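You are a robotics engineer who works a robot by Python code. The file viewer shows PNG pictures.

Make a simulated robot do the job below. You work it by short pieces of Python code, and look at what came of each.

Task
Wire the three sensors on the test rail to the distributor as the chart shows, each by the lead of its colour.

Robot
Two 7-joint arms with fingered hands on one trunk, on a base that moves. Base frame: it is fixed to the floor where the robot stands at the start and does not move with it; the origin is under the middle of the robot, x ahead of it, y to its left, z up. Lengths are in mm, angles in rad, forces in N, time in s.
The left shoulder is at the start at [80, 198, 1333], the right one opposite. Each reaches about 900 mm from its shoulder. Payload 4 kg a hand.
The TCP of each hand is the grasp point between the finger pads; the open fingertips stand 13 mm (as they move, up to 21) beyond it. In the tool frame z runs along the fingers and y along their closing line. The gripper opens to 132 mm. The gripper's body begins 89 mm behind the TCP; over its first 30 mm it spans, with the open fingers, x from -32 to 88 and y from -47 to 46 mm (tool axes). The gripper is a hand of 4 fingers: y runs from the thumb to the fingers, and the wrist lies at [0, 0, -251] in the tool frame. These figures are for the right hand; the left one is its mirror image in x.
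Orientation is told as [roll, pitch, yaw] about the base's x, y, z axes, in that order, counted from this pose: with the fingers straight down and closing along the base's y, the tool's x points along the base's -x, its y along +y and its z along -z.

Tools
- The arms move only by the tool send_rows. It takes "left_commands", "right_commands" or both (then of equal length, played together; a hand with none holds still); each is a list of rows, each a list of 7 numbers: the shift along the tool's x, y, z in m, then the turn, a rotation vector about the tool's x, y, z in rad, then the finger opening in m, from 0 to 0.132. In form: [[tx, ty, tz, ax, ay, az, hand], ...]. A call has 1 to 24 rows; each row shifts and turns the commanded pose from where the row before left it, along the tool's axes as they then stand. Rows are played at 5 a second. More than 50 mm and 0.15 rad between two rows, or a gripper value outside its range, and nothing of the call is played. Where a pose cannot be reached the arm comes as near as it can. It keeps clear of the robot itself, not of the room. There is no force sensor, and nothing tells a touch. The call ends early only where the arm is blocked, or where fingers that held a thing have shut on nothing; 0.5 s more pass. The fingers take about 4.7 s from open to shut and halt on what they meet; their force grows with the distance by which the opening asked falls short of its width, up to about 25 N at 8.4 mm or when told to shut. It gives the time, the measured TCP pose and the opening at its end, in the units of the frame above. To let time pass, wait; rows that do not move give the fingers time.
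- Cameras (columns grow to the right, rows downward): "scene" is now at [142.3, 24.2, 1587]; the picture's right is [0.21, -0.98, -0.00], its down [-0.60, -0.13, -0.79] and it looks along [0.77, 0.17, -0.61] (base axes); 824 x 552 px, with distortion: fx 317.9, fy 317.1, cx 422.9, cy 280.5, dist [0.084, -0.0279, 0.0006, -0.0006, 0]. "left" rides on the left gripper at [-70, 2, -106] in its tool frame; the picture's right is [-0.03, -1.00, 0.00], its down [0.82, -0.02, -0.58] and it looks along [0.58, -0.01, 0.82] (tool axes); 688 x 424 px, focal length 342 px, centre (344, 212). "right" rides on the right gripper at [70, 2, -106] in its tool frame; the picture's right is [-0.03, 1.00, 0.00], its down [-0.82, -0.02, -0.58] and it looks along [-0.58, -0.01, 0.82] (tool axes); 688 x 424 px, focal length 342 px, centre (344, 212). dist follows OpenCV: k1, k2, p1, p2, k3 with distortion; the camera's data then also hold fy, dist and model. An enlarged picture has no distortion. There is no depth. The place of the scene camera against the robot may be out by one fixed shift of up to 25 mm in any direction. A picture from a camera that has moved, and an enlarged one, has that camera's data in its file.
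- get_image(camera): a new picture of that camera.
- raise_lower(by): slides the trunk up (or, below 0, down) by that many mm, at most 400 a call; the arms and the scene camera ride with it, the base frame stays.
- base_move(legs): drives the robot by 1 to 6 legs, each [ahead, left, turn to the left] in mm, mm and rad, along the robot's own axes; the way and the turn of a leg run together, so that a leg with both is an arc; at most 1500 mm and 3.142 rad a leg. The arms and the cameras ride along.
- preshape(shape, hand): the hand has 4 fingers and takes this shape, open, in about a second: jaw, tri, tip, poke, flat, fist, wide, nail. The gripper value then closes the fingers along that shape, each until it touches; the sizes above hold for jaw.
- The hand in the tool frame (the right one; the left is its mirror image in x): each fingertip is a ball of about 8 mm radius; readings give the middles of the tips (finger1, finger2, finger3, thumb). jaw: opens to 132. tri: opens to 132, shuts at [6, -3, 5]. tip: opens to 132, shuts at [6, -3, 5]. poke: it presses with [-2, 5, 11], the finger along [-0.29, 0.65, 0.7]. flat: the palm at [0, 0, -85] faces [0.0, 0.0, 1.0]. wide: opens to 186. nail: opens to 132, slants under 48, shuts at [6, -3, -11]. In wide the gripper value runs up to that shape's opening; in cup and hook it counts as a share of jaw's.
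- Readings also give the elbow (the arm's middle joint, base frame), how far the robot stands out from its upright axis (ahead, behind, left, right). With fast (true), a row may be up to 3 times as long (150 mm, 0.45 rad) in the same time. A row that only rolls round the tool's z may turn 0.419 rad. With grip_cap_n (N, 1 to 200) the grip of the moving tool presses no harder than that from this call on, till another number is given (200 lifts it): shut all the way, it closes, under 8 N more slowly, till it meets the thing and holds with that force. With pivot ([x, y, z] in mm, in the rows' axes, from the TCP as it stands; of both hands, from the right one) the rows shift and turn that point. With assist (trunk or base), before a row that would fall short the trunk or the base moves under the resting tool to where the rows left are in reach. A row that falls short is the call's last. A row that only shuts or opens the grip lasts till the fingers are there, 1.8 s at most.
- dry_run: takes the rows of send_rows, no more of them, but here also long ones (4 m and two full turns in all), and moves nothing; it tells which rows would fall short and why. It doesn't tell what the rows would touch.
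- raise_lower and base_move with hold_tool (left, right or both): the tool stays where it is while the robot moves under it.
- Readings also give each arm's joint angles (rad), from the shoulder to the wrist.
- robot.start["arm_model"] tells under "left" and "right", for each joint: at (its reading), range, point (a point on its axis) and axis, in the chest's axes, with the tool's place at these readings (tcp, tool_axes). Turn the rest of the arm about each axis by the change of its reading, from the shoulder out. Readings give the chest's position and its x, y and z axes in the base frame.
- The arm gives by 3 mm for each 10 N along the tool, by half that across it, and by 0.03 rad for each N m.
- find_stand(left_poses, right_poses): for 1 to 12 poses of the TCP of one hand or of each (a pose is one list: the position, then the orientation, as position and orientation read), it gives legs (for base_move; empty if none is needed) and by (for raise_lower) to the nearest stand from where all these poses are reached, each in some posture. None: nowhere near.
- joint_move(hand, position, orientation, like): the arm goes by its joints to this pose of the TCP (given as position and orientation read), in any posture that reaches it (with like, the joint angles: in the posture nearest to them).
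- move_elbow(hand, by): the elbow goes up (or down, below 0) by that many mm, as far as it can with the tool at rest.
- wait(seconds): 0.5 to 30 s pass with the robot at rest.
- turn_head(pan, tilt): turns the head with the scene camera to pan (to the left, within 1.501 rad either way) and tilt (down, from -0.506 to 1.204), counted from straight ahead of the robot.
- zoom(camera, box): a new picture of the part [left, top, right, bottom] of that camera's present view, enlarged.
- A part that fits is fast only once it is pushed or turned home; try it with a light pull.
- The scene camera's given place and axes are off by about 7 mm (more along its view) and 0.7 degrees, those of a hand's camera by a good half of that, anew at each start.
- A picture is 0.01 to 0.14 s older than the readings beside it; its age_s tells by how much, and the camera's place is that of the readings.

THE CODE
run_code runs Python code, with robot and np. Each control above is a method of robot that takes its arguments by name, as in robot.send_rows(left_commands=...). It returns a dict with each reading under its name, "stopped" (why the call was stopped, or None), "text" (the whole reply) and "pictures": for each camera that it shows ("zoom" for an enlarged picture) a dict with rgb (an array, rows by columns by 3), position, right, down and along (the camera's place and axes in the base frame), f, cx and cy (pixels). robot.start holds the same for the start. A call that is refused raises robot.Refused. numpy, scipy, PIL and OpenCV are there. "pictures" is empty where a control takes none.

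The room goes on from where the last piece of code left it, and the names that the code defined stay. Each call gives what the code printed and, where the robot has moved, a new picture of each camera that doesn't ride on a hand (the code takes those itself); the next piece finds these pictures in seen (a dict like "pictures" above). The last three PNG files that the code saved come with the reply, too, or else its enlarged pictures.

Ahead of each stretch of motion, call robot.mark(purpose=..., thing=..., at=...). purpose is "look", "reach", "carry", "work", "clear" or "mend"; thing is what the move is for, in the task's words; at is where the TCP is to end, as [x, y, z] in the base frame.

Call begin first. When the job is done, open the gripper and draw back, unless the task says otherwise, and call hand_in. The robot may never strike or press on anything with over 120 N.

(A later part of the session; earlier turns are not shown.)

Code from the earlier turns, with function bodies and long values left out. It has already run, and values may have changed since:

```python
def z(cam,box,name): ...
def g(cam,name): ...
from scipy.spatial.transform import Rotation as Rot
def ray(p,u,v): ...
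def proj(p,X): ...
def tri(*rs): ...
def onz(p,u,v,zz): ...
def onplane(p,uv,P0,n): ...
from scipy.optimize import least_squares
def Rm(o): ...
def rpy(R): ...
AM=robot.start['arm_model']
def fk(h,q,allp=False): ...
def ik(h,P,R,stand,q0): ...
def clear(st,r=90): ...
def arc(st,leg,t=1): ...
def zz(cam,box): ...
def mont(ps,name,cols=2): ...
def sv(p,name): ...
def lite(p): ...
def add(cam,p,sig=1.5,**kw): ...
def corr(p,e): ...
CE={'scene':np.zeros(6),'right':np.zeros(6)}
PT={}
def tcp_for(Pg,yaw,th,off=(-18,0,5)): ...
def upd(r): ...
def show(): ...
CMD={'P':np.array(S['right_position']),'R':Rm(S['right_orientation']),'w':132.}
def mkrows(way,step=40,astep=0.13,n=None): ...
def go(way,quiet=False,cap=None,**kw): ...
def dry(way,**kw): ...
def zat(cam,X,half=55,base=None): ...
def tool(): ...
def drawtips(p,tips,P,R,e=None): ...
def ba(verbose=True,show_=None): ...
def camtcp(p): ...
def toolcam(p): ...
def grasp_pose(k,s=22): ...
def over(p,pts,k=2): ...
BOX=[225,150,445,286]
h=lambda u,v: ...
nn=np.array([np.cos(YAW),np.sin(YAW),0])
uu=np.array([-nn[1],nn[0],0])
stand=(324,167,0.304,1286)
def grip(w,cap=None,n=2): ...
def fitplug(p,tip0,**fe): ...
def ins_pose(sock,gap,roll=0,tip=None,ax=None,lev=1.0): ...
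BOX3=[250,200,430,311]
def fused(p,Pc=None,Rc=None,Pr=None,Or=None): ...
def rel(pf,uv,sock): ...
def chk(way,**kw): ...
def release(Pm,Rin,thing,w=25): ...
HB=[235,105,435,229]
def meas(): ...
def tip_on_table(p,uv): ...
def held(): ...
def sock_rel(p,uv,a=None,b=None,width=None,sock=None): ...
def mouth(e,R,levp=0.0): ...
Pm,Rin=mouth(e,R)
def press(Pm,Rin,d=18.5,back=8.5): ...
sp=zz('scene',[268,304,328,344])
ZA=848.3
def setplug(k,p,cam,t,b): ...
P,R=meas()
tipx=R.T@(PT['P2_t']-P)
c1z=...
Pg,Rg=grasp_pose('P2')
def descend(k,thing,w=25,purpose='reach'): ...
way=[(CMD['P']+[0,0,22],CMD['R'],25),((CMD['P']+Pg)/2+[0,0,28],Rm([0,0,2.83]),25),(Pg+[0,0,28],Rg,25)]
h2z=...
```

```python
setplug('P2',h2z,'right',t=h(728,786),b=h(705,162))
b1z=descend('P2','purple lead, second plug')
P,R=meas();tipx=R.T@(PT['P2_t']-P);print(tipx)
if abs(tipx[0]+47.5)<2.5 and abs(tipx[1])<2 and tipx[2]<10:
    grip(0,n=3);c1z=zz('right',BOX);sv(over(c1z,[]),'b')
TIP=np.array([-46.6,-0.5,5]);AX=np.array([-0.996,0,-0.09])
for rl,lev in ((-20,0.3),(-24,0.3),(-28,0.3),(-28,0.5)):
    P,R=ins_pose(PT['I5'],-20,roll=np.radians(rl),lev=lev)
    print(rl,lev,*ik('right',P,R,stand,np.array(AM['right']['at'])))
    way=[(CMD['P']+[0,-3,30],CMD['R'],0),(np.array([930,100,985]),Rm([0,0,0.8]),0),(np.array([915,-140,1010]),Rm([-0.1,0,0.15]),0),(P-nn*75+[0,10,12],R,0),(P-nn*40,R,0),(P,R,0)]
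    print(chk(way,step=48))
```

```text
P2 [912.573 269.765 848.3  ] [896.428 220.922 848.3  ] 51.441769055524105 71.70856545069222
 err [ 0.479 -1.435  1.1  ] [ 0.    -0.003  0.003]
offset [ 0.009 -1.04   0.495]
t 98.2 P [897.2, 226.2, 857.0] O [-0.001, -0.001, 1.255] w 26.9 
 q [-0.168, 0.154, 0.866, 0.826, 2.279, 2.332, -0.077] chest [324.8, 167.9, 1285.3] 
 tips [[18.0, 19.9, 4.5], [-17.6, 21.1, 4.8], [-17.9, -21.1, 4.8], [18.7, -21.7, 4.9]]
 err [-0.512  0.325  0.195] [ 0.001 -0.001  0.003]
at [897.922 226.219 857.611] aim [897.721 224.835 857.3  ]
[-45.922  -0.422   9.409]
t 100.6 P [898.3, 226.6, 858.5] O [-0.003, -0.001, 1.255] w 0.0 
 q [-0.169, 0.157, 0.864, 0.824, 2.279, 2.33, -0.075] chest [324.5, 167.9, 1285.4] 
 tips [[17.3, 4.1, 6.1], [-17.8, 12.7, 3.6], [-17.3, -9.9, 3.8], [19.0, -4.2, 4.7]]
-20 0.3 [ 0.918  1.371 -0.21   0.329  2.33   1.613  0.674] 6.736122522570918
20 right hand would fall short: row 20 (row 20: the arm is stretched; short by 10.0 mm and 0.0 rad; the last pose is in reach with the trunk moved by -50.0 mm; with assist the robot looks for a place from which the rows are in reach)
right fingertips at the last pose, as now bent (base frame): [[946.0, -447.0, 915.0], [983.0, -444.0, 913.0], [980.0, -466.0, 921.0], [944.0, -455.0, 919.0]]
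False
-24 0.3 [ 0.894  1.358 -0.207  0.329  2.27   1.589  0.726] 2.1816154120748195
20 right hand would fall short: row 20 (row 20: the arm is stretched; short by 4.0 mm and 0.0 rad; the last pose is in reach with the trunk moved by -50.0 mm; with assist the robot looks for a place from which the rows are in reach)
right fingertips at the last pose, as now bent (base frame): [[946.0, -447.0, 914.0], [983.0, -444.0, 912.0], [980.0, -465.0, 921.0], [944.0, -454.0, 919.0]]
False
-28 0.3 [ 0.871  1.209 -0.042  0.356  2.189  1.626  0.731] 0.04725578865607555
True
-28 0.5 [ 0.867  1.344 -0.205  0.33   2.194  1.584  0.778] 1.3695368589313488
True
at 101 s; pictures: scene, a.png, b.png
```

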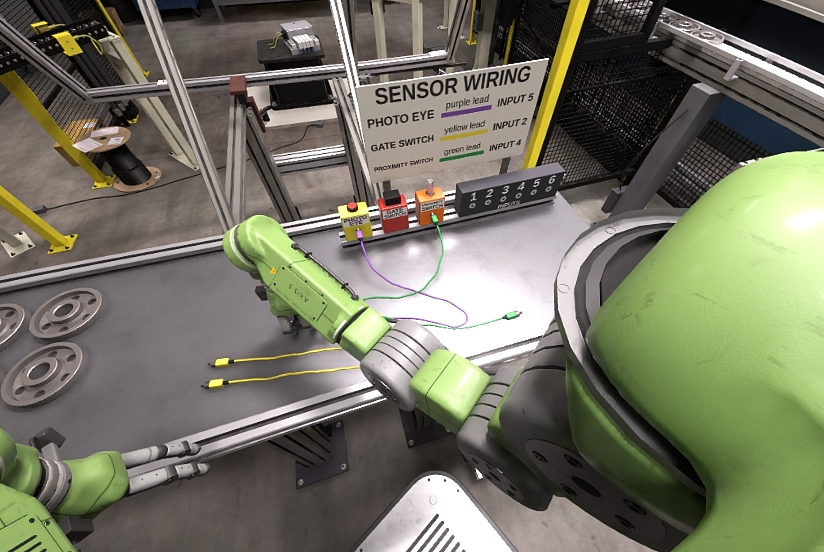

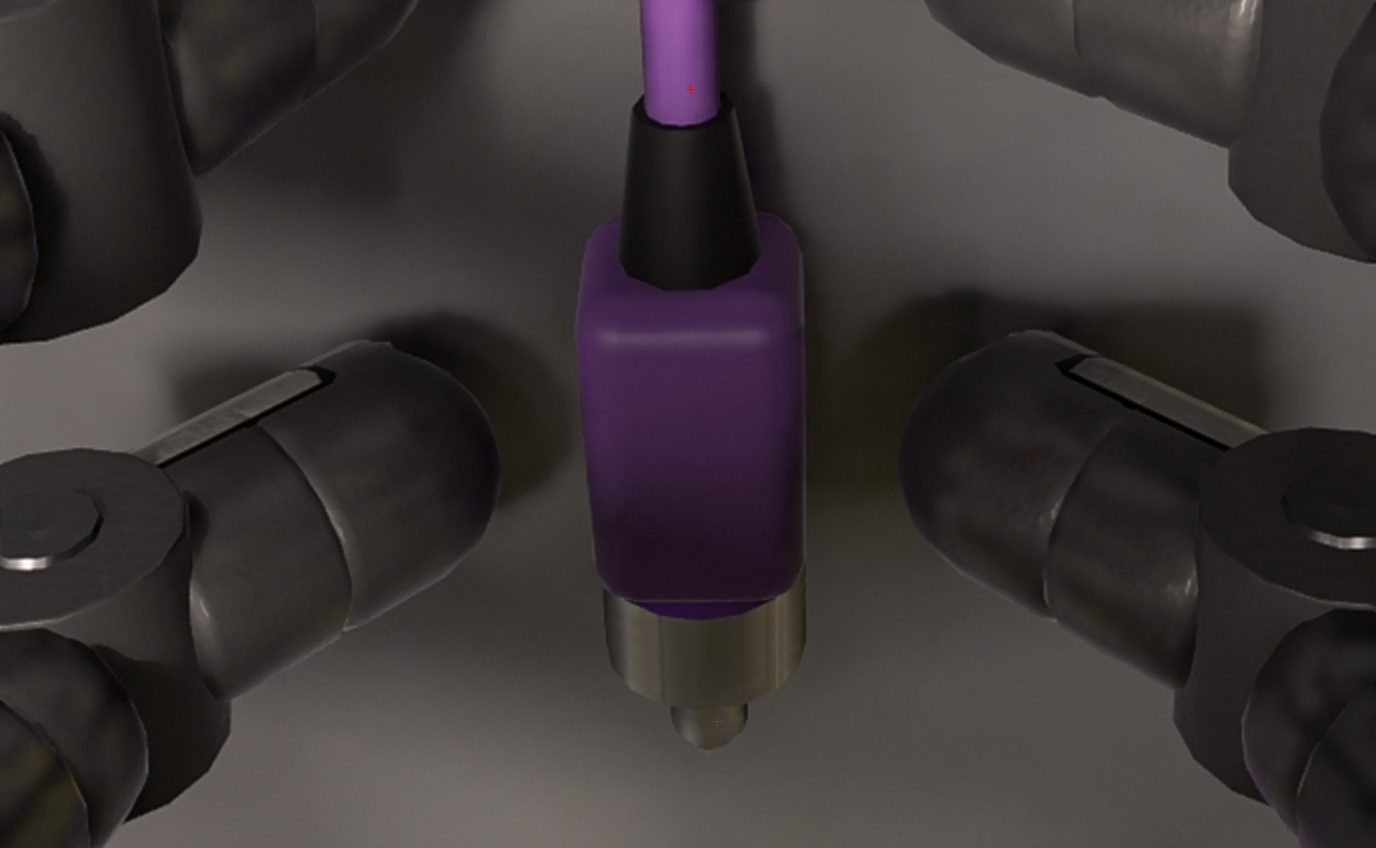

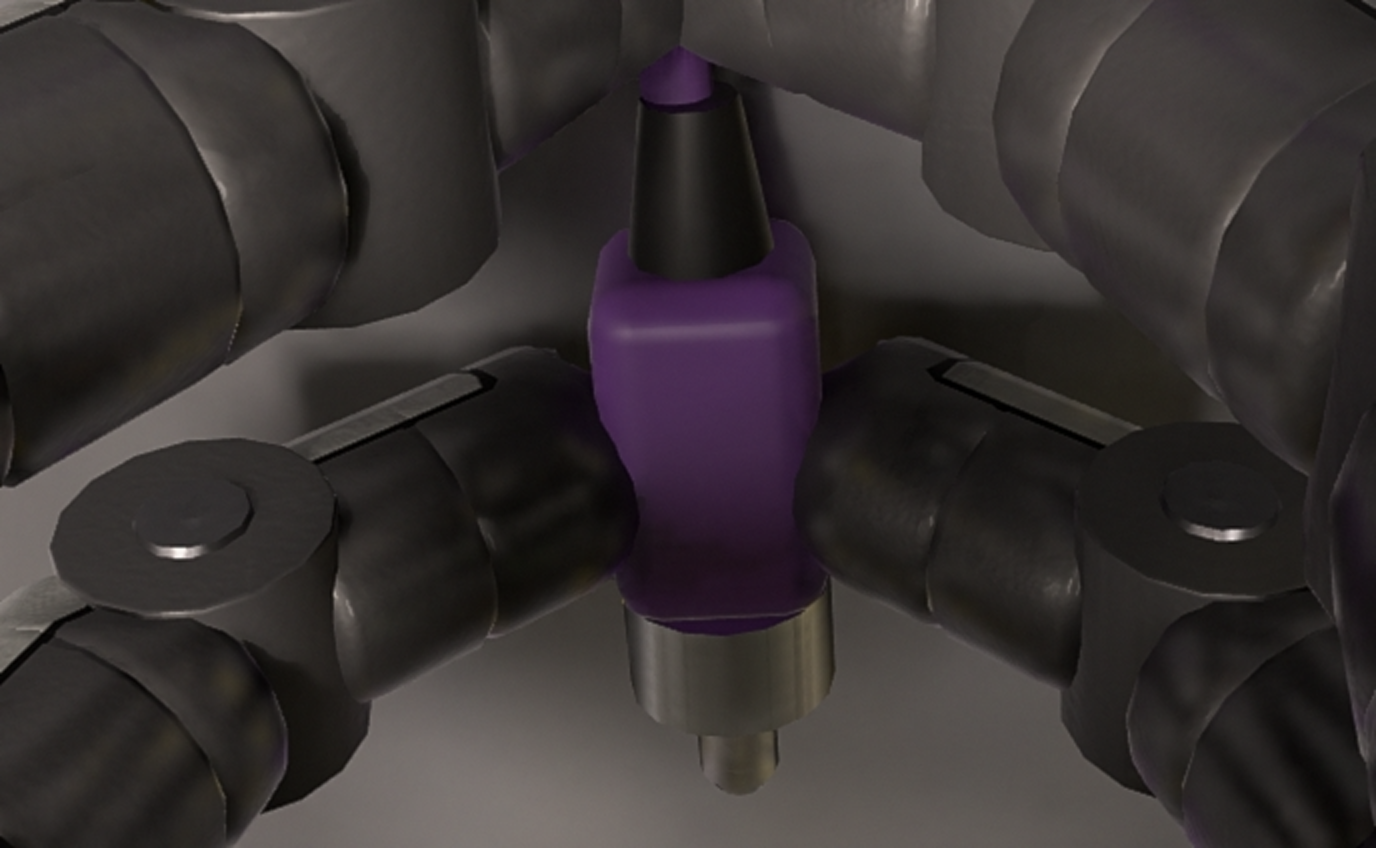

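```python
robot.mark(purpose='mend',thing='purple lead, second plug',at=list(CMD['P']))
grip(18,n=1)
sv(over(zz('right',BOX),[]),'a')
grip(4,n=3);c1z=zz('right',BOX);sv(over(c1z,[]),'b')
```

```text
t 101.9 P [898.4, 226.6, 858.2] O [-0.003, -0.001, 1.255] w 19.3 
 q [-0.169, 0.155, 0.862, 0.826, 2.281, 2.33, -0.073] chest [324.7, 167.9, 1285.3] 
 tips [[18.3, 16.3, 5.3], [-18.6, 17.6, 4.7], [-18.4, -16.7, 4.7], [18.8, -16.4, 4.8]]
t 103.8 P [898.5, 226.6, 858.0] O [-0.003, -0.001, 1.255] w 9.4 
 q [-0.169, 0.155, 0.862, 0.826, 2.281, 2.328, -0.073] chest [324.8, 167.9, 1285.3] 
 tips [[18.4, 6.7, 1.8], [-17.7, 11.8, 3.9], [-18.3, -12.1, 5.0], [18.9, -7.3, 3.4]]
at 104 s; pictures: scene, a.png, b.png
```

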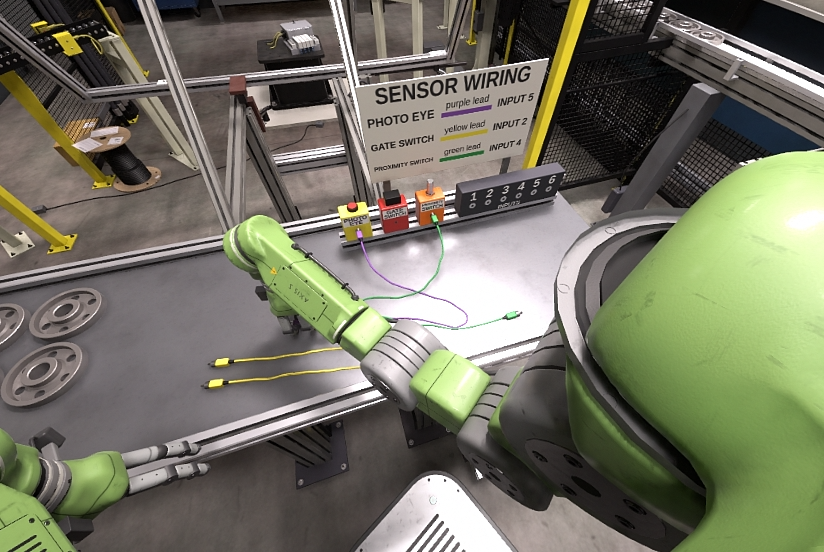

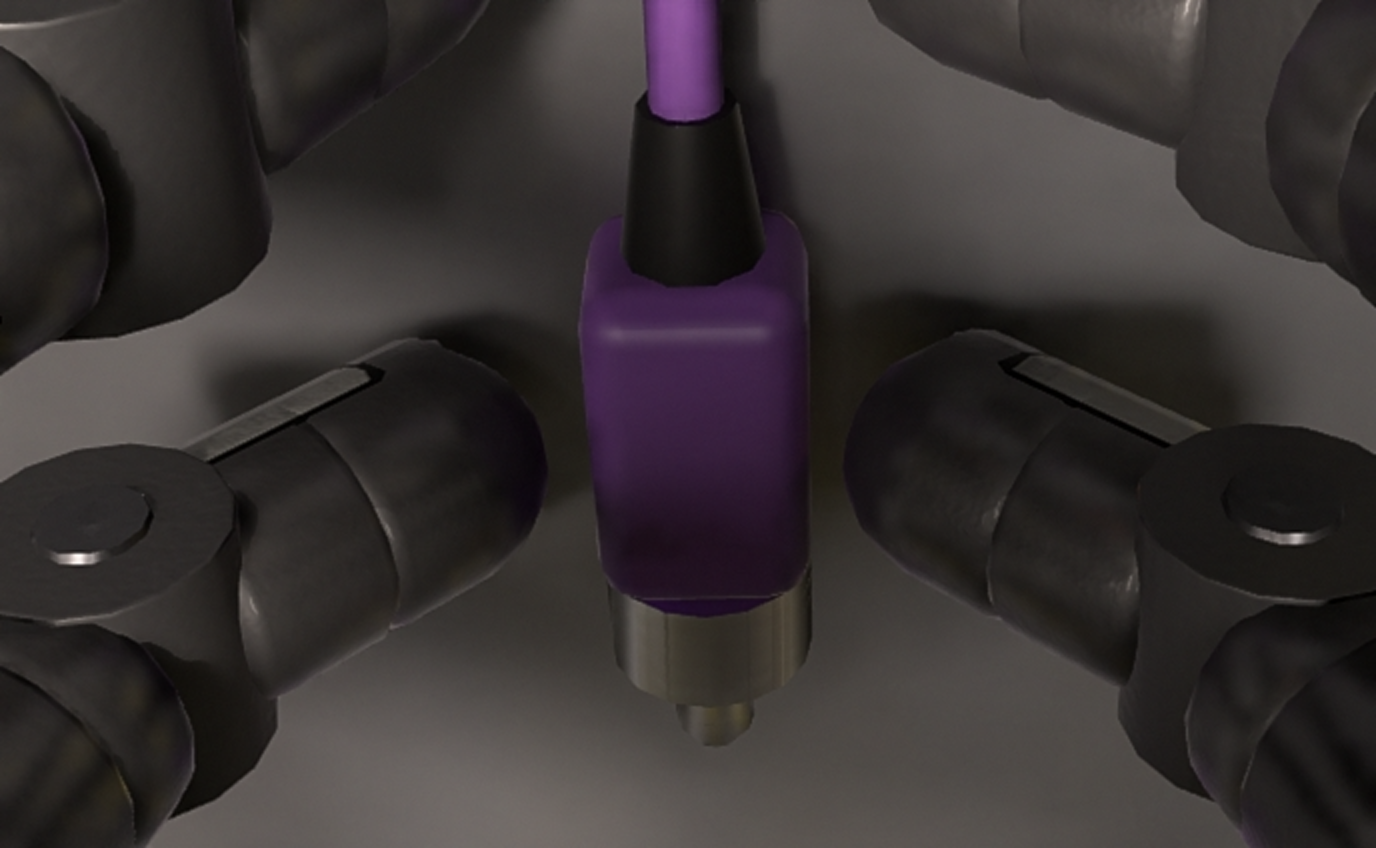

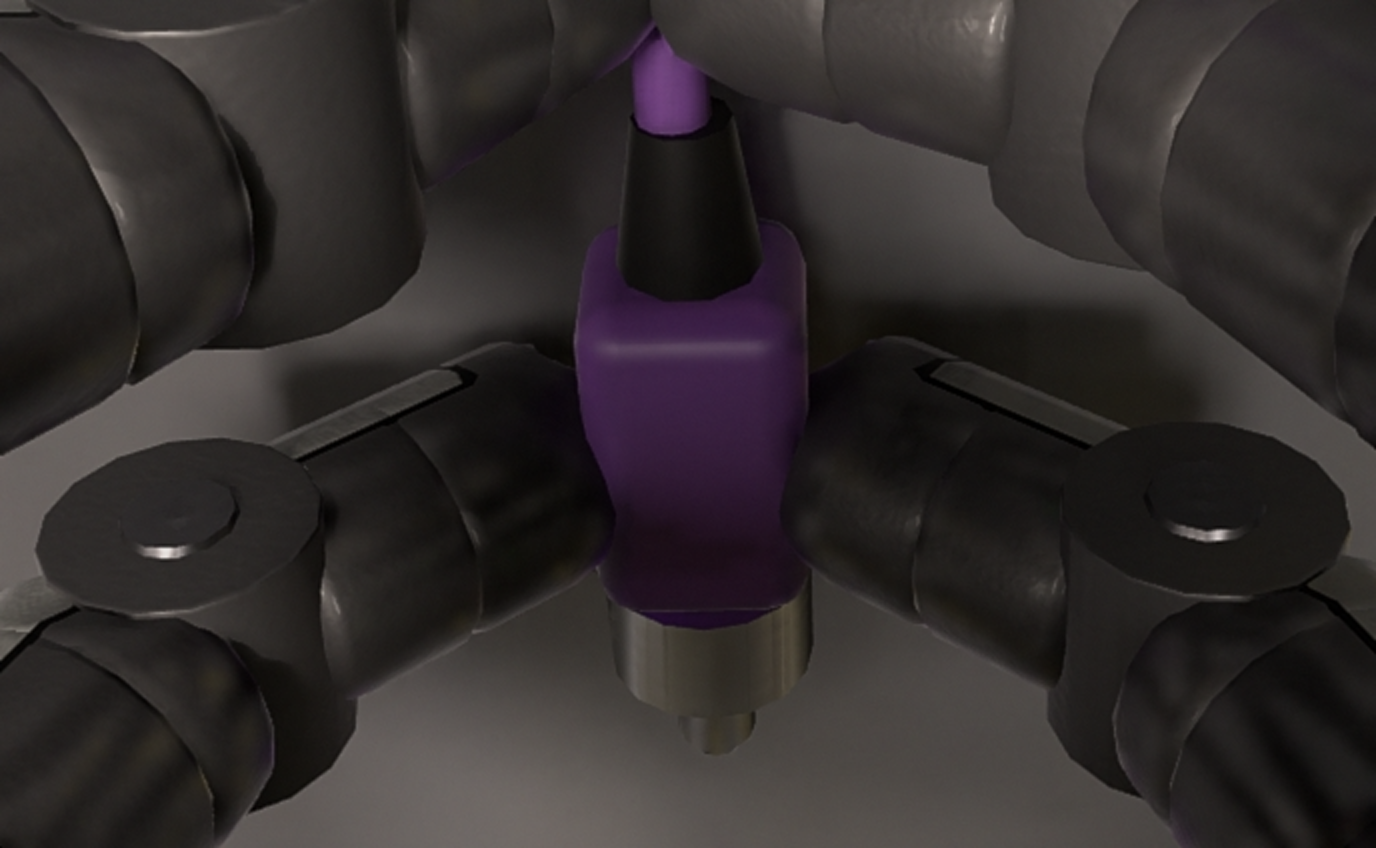

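```python
tipx=tip_on_table(c1z,(715,735));print(tipx)
TIP,AX=fitplug(c1z,tipx,boot=(681,141),base=(690,301),body=(706,611),slv=(712,716),pin=(717,755),slvw=(611,813),bodyw=(577,806))
RL5=np.radians(-25)
Pa,Ra=ins_pose(PT['I5'],16,roll=RL5,lev=0)
way1=[(CMD['P']+[0,-3,30],CMD['R'],4),(np.array([930,110,975]),Rm([0,0,0.85]),4),(np.array([922,-90,1010]),Rm([-0.08,0,0.3]),4)]
way2=[(Pa-nn*45+[0,95,50],Rm([-0.33,0,-0.1]),4),(Pa-nn*25,Ra,4),(Pa,Ra,4)]
if held() and chk(way1+way2+[(Pa+nn*38,Ra,4)],step=48):
    robot.mark(purpose='carry',thing='purple lead, plug for input 5',at=list(Pa+nn*16))
    go(way1,step=25)
    g('right','a');sv(zz('scene',[320,190,590,390]),'b')
```

```text
[-46.59    0.084   9.604]
tip [-46.834   0.305   8.971] axis [-1.     0.005  0.021] nose-up deg -1.1878304847159524 res [ 0.045  0.055 -0.215 -0.061 -0.214 -0.401 -0.206  0.283  0.252 -0.073
 -0.406 -0.161 -0.592  0.1   -0.42   0.053 -1.531]
t 107.7 P [921.7, -90.0, 1010.2] O [-0.08, 0.003, 0.306] w 4.5 
 q [0.463, 0.044, 1.445, 0.585, 1.848, 2.772, -0.143] chest [324.0, 166.8, 1291.3] 
 tips [[18.0, 8.5, 3.6], [-17.9, 13.3, 5.7], [-18.2, -12.6, 6.3], [18.8, -7.5, 3.8]]
 err [-0.3  0.   0.2] [-0.001  0.003  0.006]
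at 108 s; pictures: scene, a.png, b.png
```

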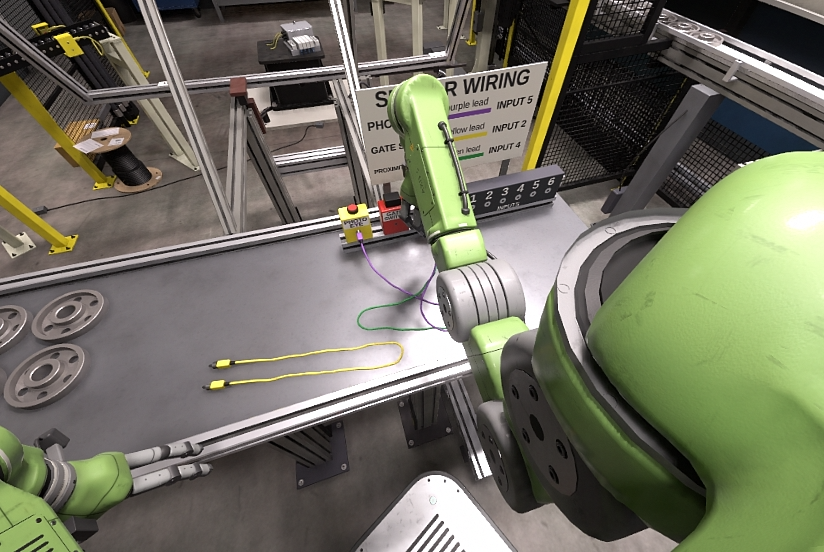

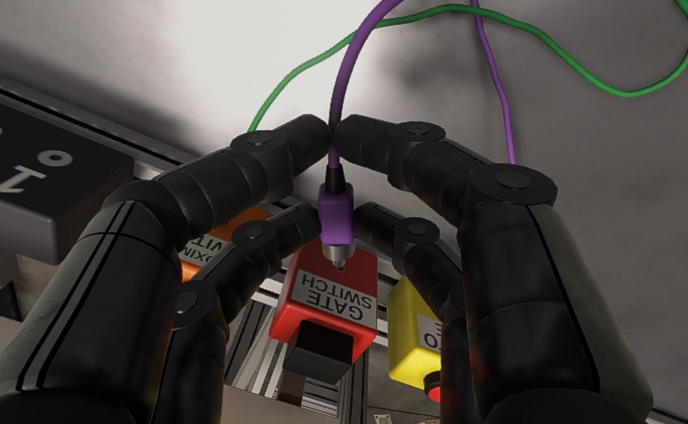

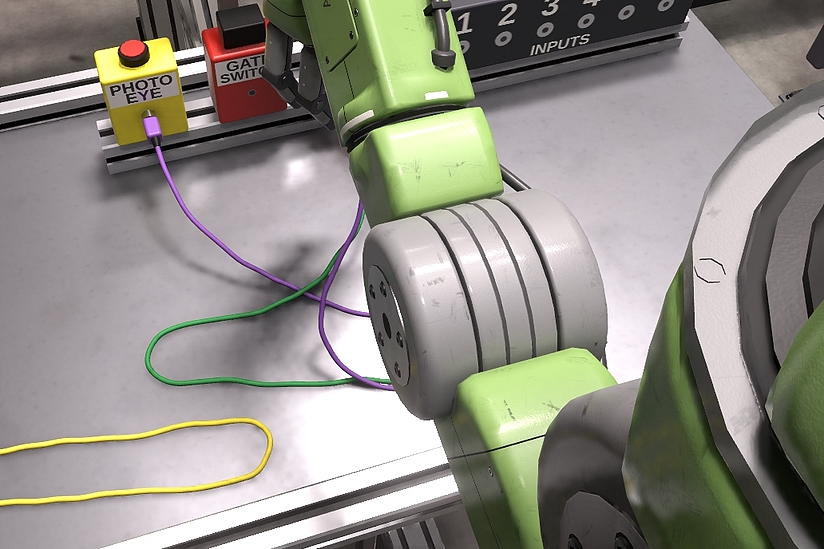

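```python
go(way2,step=25)
g('right','a');PB=[225,160,455,302];a1z=zz('right',PB);sv(over(a1z,[PT['I5']]),'b');print(camtcp(a1z))
l1=zz('right',[185,235,490,423]);sv(over(l1,[PT['I4'],PT['I5'],PT['I6']]),'c')
```

```text
t 112.3 P [927.5, -445.2, 923.2] O [-0.431, 0.0, -0.147] w 4.7 
 q [0.92, 0.766, 0.405, 0.565, 2.171, 1.855, 0.487] chest [326.0, 166.1, 1292.1] 
 tips [[17.9, 10.0, 4.4], [-18.3, 11.9, 5.5], [-17.9, -13.3, 6.4], [17.6, -11.0, 4.7]]
 err [-1.319  0.769 -1.586] [ 0.005 -0.001 -0.002]
(array([ 927.637, -444.302,  924.367]), array([-0.431, -0.001, -0.144]))
at 114 s; pictures: scene, a.png, b.png, c.png
```

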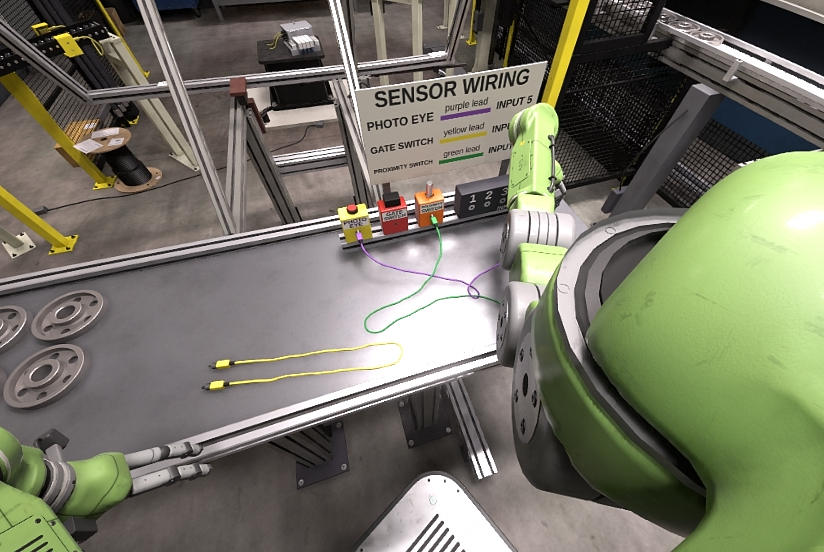

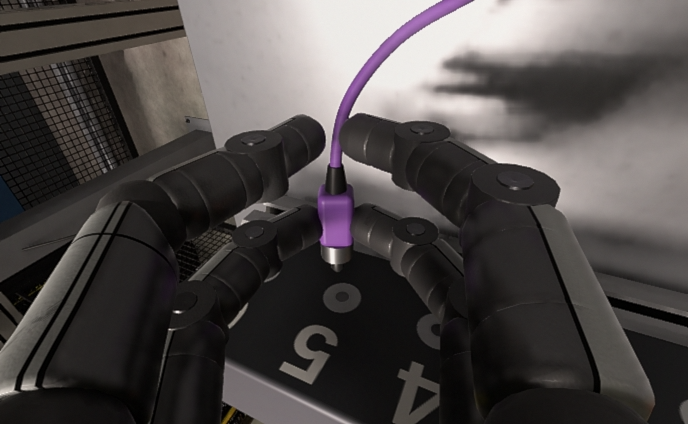

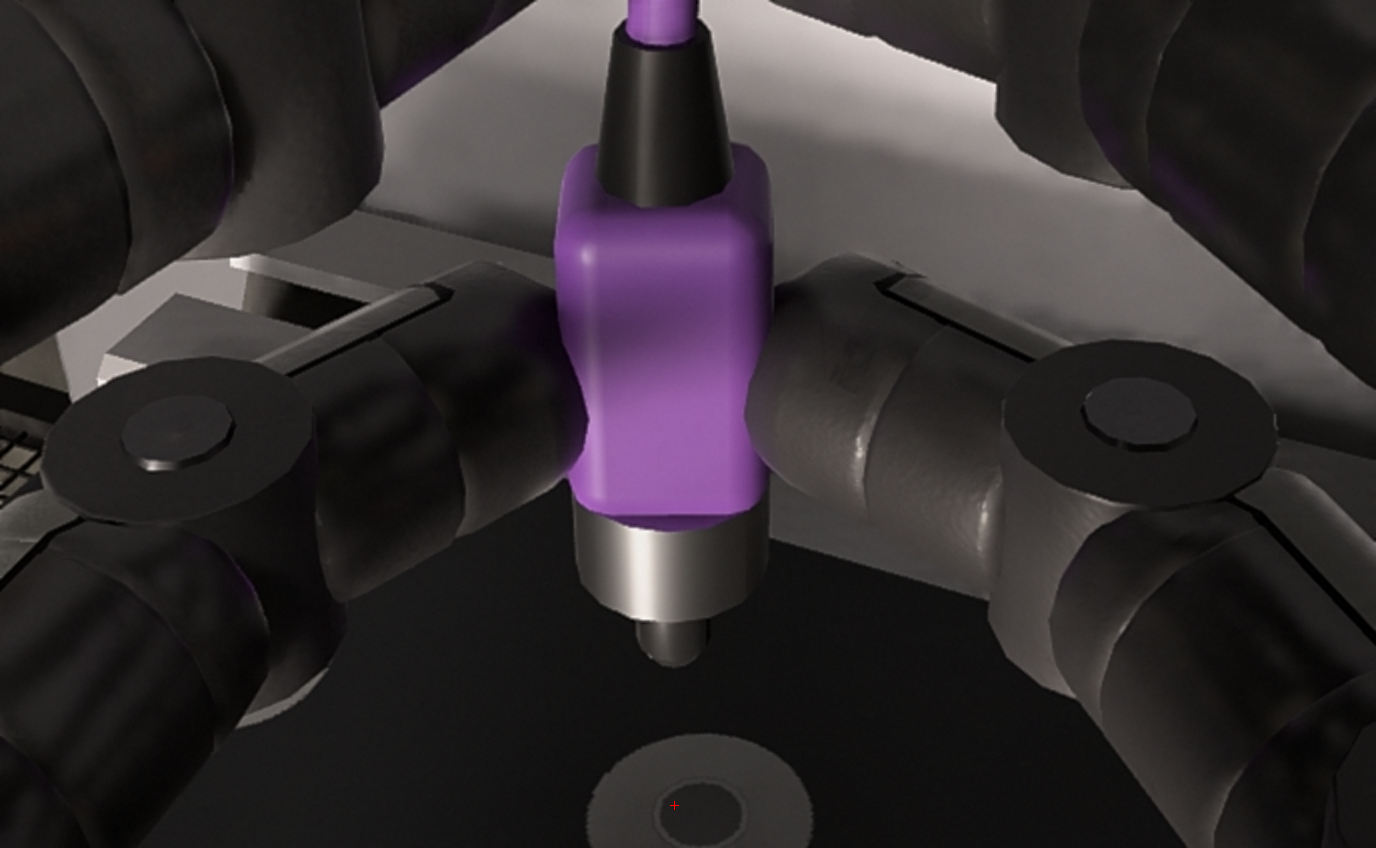

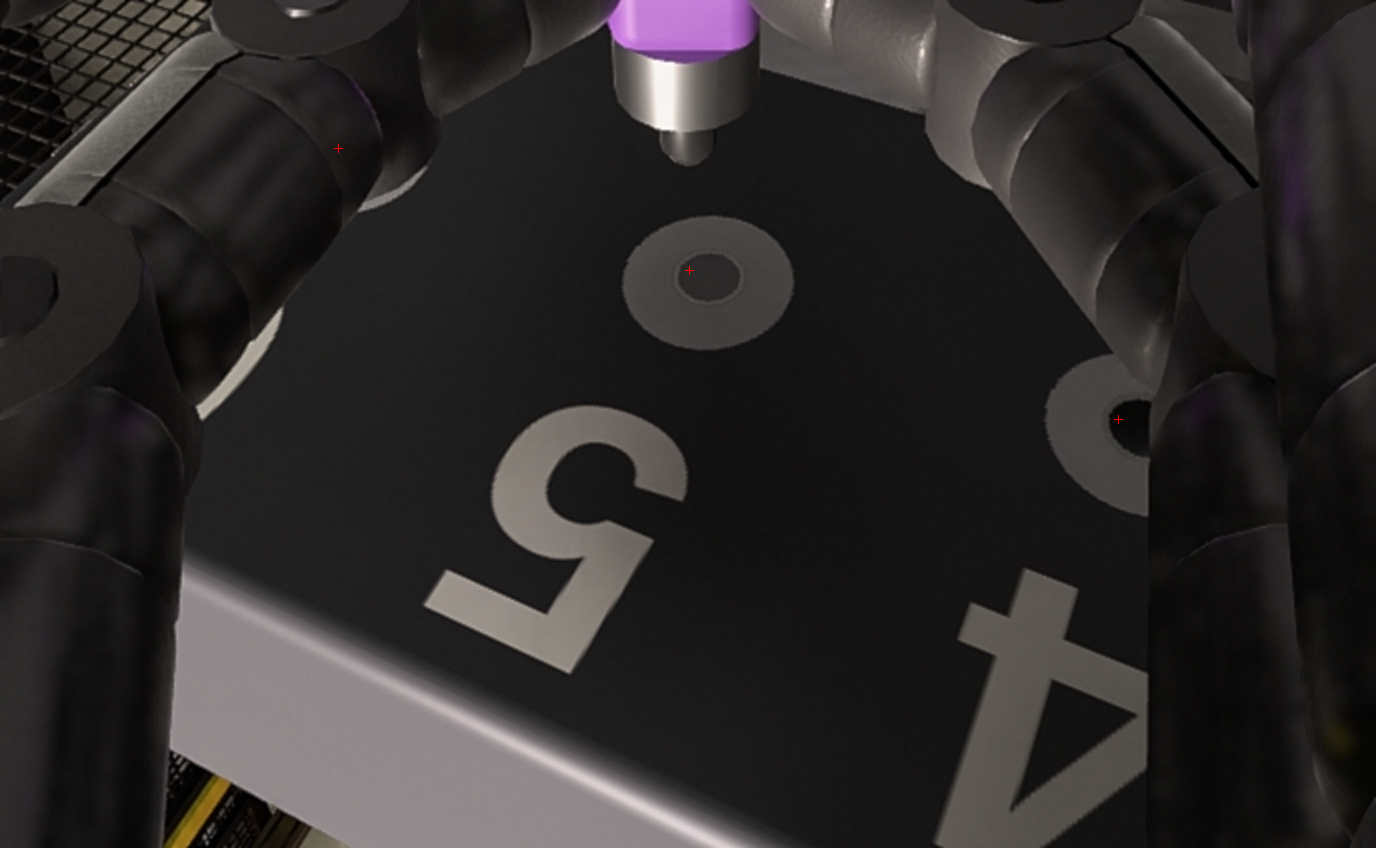

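```python
TIP,AX=fitplug(a1z,tipx,boot=(661,51),base=(665,208),body=(670,515),slv=(671,623),pin=(674,668),slvw=(574,770),bodyw=(555,774))
add('right',fused(l1),1,I5=h(708.5,277.5));add('right',fused(l1),1.5,I4=h(1141,429))
s=ba(show_=['I'])
e,R=sock_rel(l1,h(708.5,277.5),h(708.5,277.5),h(1141,429),46.0,PT['I5'])
q=corr(fused(l1),CE['right'])
def circ(q,pts,r=None):
    X=np.array([onplane(q,h(*p),PT['I5'],nn) for p in pts]);Y=np.c_[X@uu,X[:,2]]
    f=lambda x:np.linalg.norm(Y-x[:2],axis=1)-(r or x[2])
    return least_squares(f,np.r_[Y.mean(0)+[2,0],10]).x
c5=circ(q,[(622,283),(794,283),(708,216),(707,350)]);c4=circ(q,[(1046,420),(1110,355),(1145,515),(1075,482)],c5[2]);print(c5,c4,np.linalg.norm(c5[:2]-c4[:2]))
sv(over(zz('right',PB),[]),'b')
```

```text
tip [-46.191  -0.589   7.767] axis [-0.999 -0.023 -0.033] nose-up deg 1.882930377989423 res [ 0.138  0.084 -0.27  -0.261 -0.286  0.177 -0.114  0.03  -0.069 -0.041
 -1.295  0.179 -0.434 -0.063  0.638  0.026 -1.118]
I1 [1017.063 -275.296  916.881] [0.779 0.573 0.742]
I2 [1010.329 -320.804  916.843] [0.79  0.628 0.742]
I3 [1003.634 -366.529  916.834] [0.826 0.693 0.743]
I4 [ 997.091 -411.97   916.865] [0.833 0.663 0.729]
I5 [ 990.302 -457.321  916.803] [0.847 0.814 0.742]
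I6 [ 983.67  -502.942  916.792] [0.905 0.948 0.743]
cost 25.980311829068693 136 {'scene': array([-4.539, -2.352, 19.827, 19.444, -8.639,  1.042]), 'right': array([ 4.115,  3.084,  6.059,  1.316, -4.254, -1.923])} [0.323 0.3   0.237 0.002 0.002 0.001]
by map   : along 17.70 left 1.24 up -0.64 [ 0.117  0.798 -0.446]
by scale : along 17.96 left 1.14 up -0.83 45.908248139749716 [ 0.355  0.661 -0.643]
[-308.759  917.382    9.101] [-262.858  917.515   10.   ] 45.90048102696323
at 115 s; pictures: b.png
```

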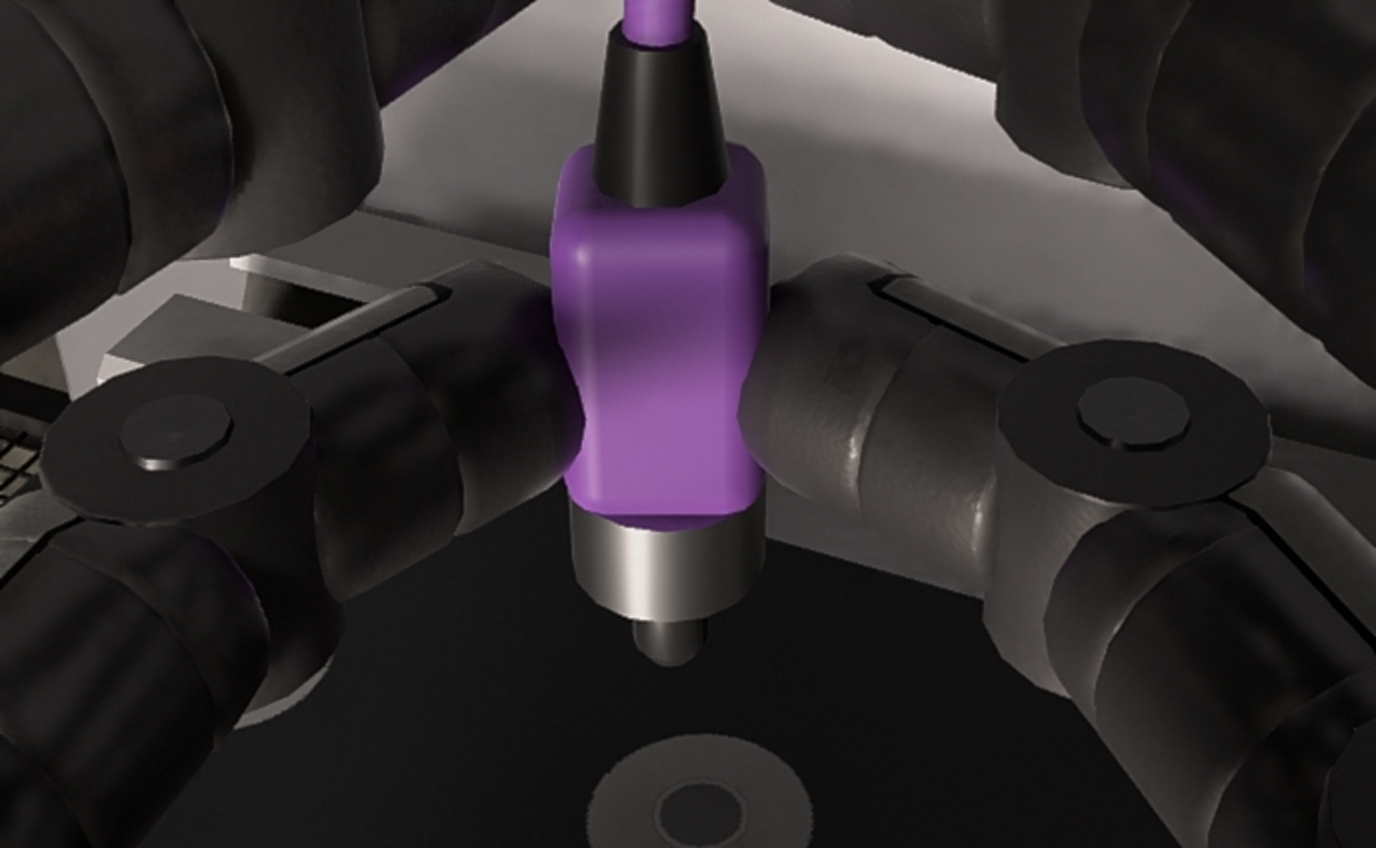

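```python
TIP=TIP+[0,-0.3,0]
e,R=sock_rel(l1,h(708.5,277.5),h(708.5,277.5),h(1141,429),45.95,PT['I5'])
Pm,Rin=mouth(e,R,0.0)
if chk([(Pm+nn*20,Rin,4)]):
    robot.mark(purpose='work',thing='purple plug into input 5',at=list(Pm+nn*11))
    go([(Pm-nn*5,Rin,4),(Pm+nn*3,Rin,4)],step=3)
    sv(over(zz('right',BOX3),[]),'a')
```

```text
by map   : along 17.70 left 1.51 up -0.76 [ 0.117  0.798 -0.446]
by scale : along 17.82 left 1.46 up -0.85 45.908248139749716 [ 0.225  0.736 -0.536]
plug off axis: yaw 0.008 pitch 0.040
t 116.8 P [948.2, -447.7, 922.7] O [-0.432, 0.004, -0.139] w 4.8 
 q [0.902, 0.922, 0.269, 0.473, 2.206, 1.773, 0.562] chest [325.3, 165.5, 1291.7] 
 tips [[17.9, 10.0, 4.4], [-18.3, 11.9, 5.5], [-17.9, -13.3, 6.4], [17.6, -11.0, 4.7]]
 err [-1.344  0.19  -1.235] [ 0.005  0.003 -0.002]
at 117 s; pictures: scene, a.png
```

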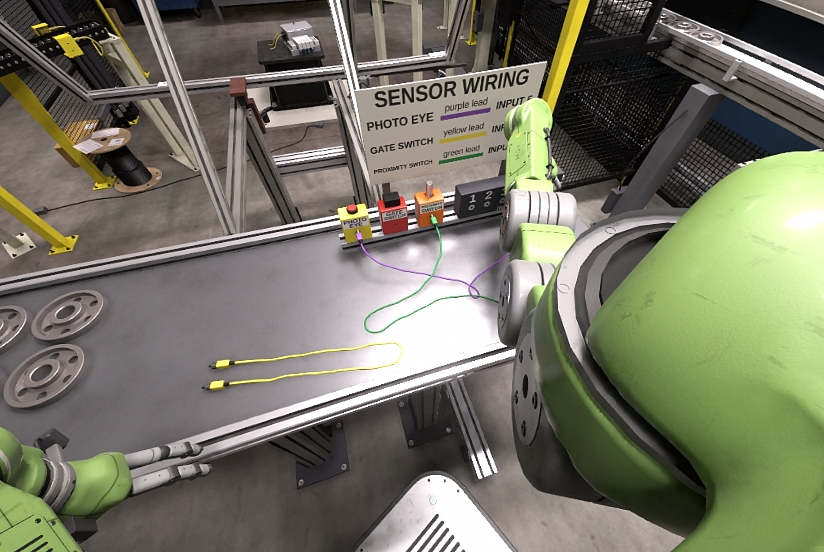

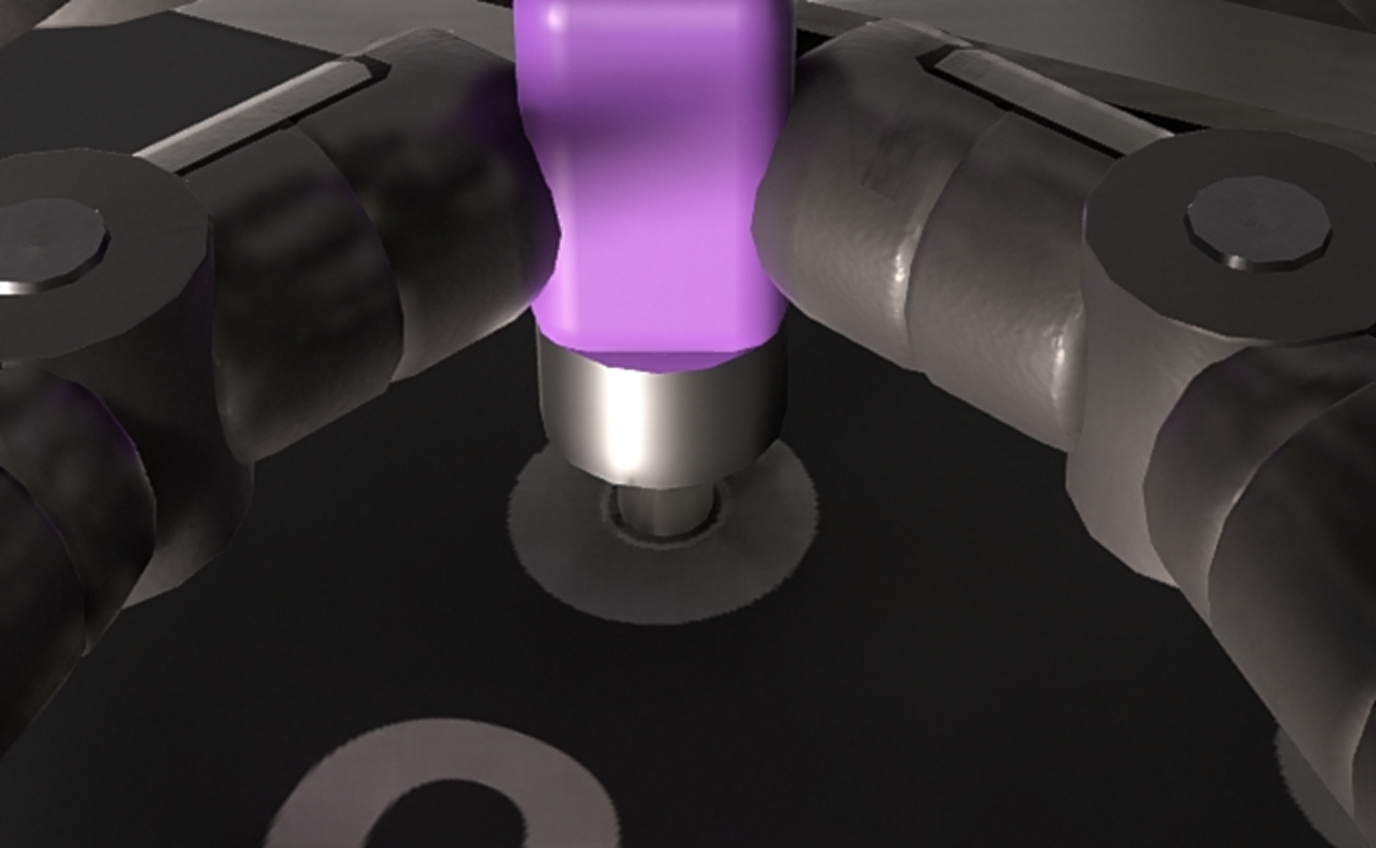

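```python
def push(d,name='a',step=2):
    go([(Pm+nn*d,Rin,CMD['w'])],step=step)
    p=zz('right',BOX3);sv(over(p,[]),name);print('lag',(meas()[0]-CMD['P'])@nn);return p
_=push(18.5)
```

```text
t 118.7 P [957.1, -448.1, 924.4] O [-0.431, 0.008, -0.144] w 4.9 
 q [0.894, 1.089, 0.105, 0.38, 2.238, 1.681, 0.644] chest [320.4, 168.5, 1292.3] 
 tips [[17.9, 10.0, 4.4], [-18.1, 11.3, 5.2], [-18.1, -12.0, 4.4], [17.6, -11.0, 4.7]]
 err [-7.781  2.028  0.465] [ 0.006  0.007 -0.007]
lag -8.584773970400878
at 119 s; pictures: scene, a.png
```

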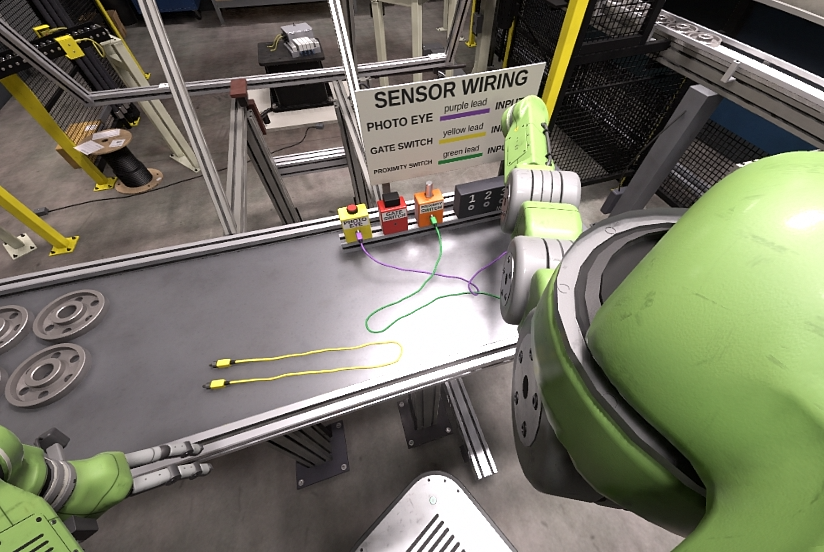

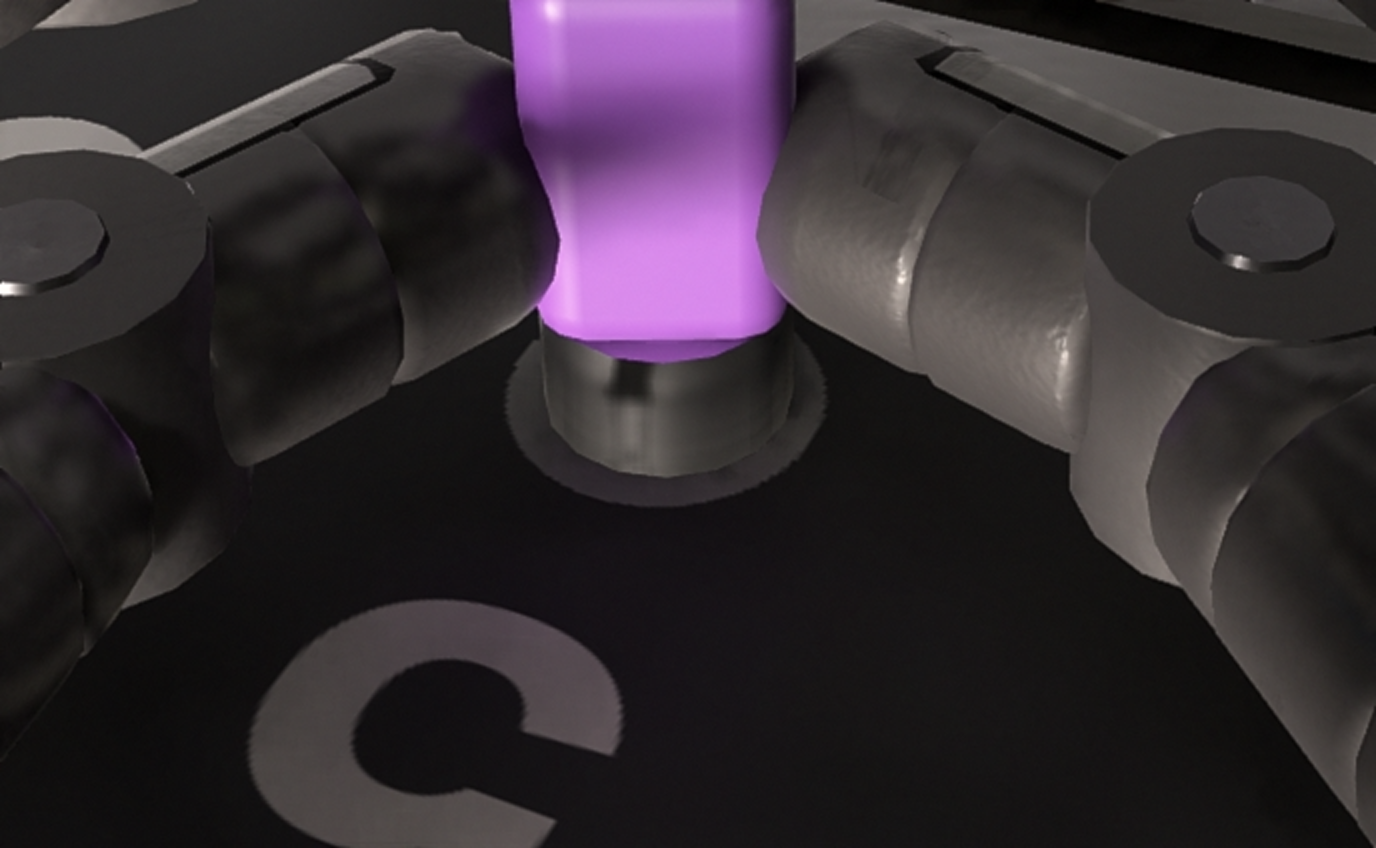

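```python
_=push(7.8,'a',3)
sv(zz('scene',[330,200,560,354]),'b')
```

```text
t 120.0 P [955.3, -448.6, 925.6] O [-0.434, 0.002, -0.137] w 3.7 
 q [0.899, 0.972, 0.222, 0.449, 2.217, 1.744, 0.588] chest [325.5, 164.8, 1291.2] 
 tips [[18.7, 10.1, 5.7], [-18.1, 11.3, 5.2], [-18.1, -12.0, 4.4], [17.6, -11.0, 4.7]]
 err [ 1.006 -0.017  1.665] [ 0.003  0.002 -0.   ]
lag 0.7439648849643553
at 120 s; pictures: scene, a.png, b.png
```

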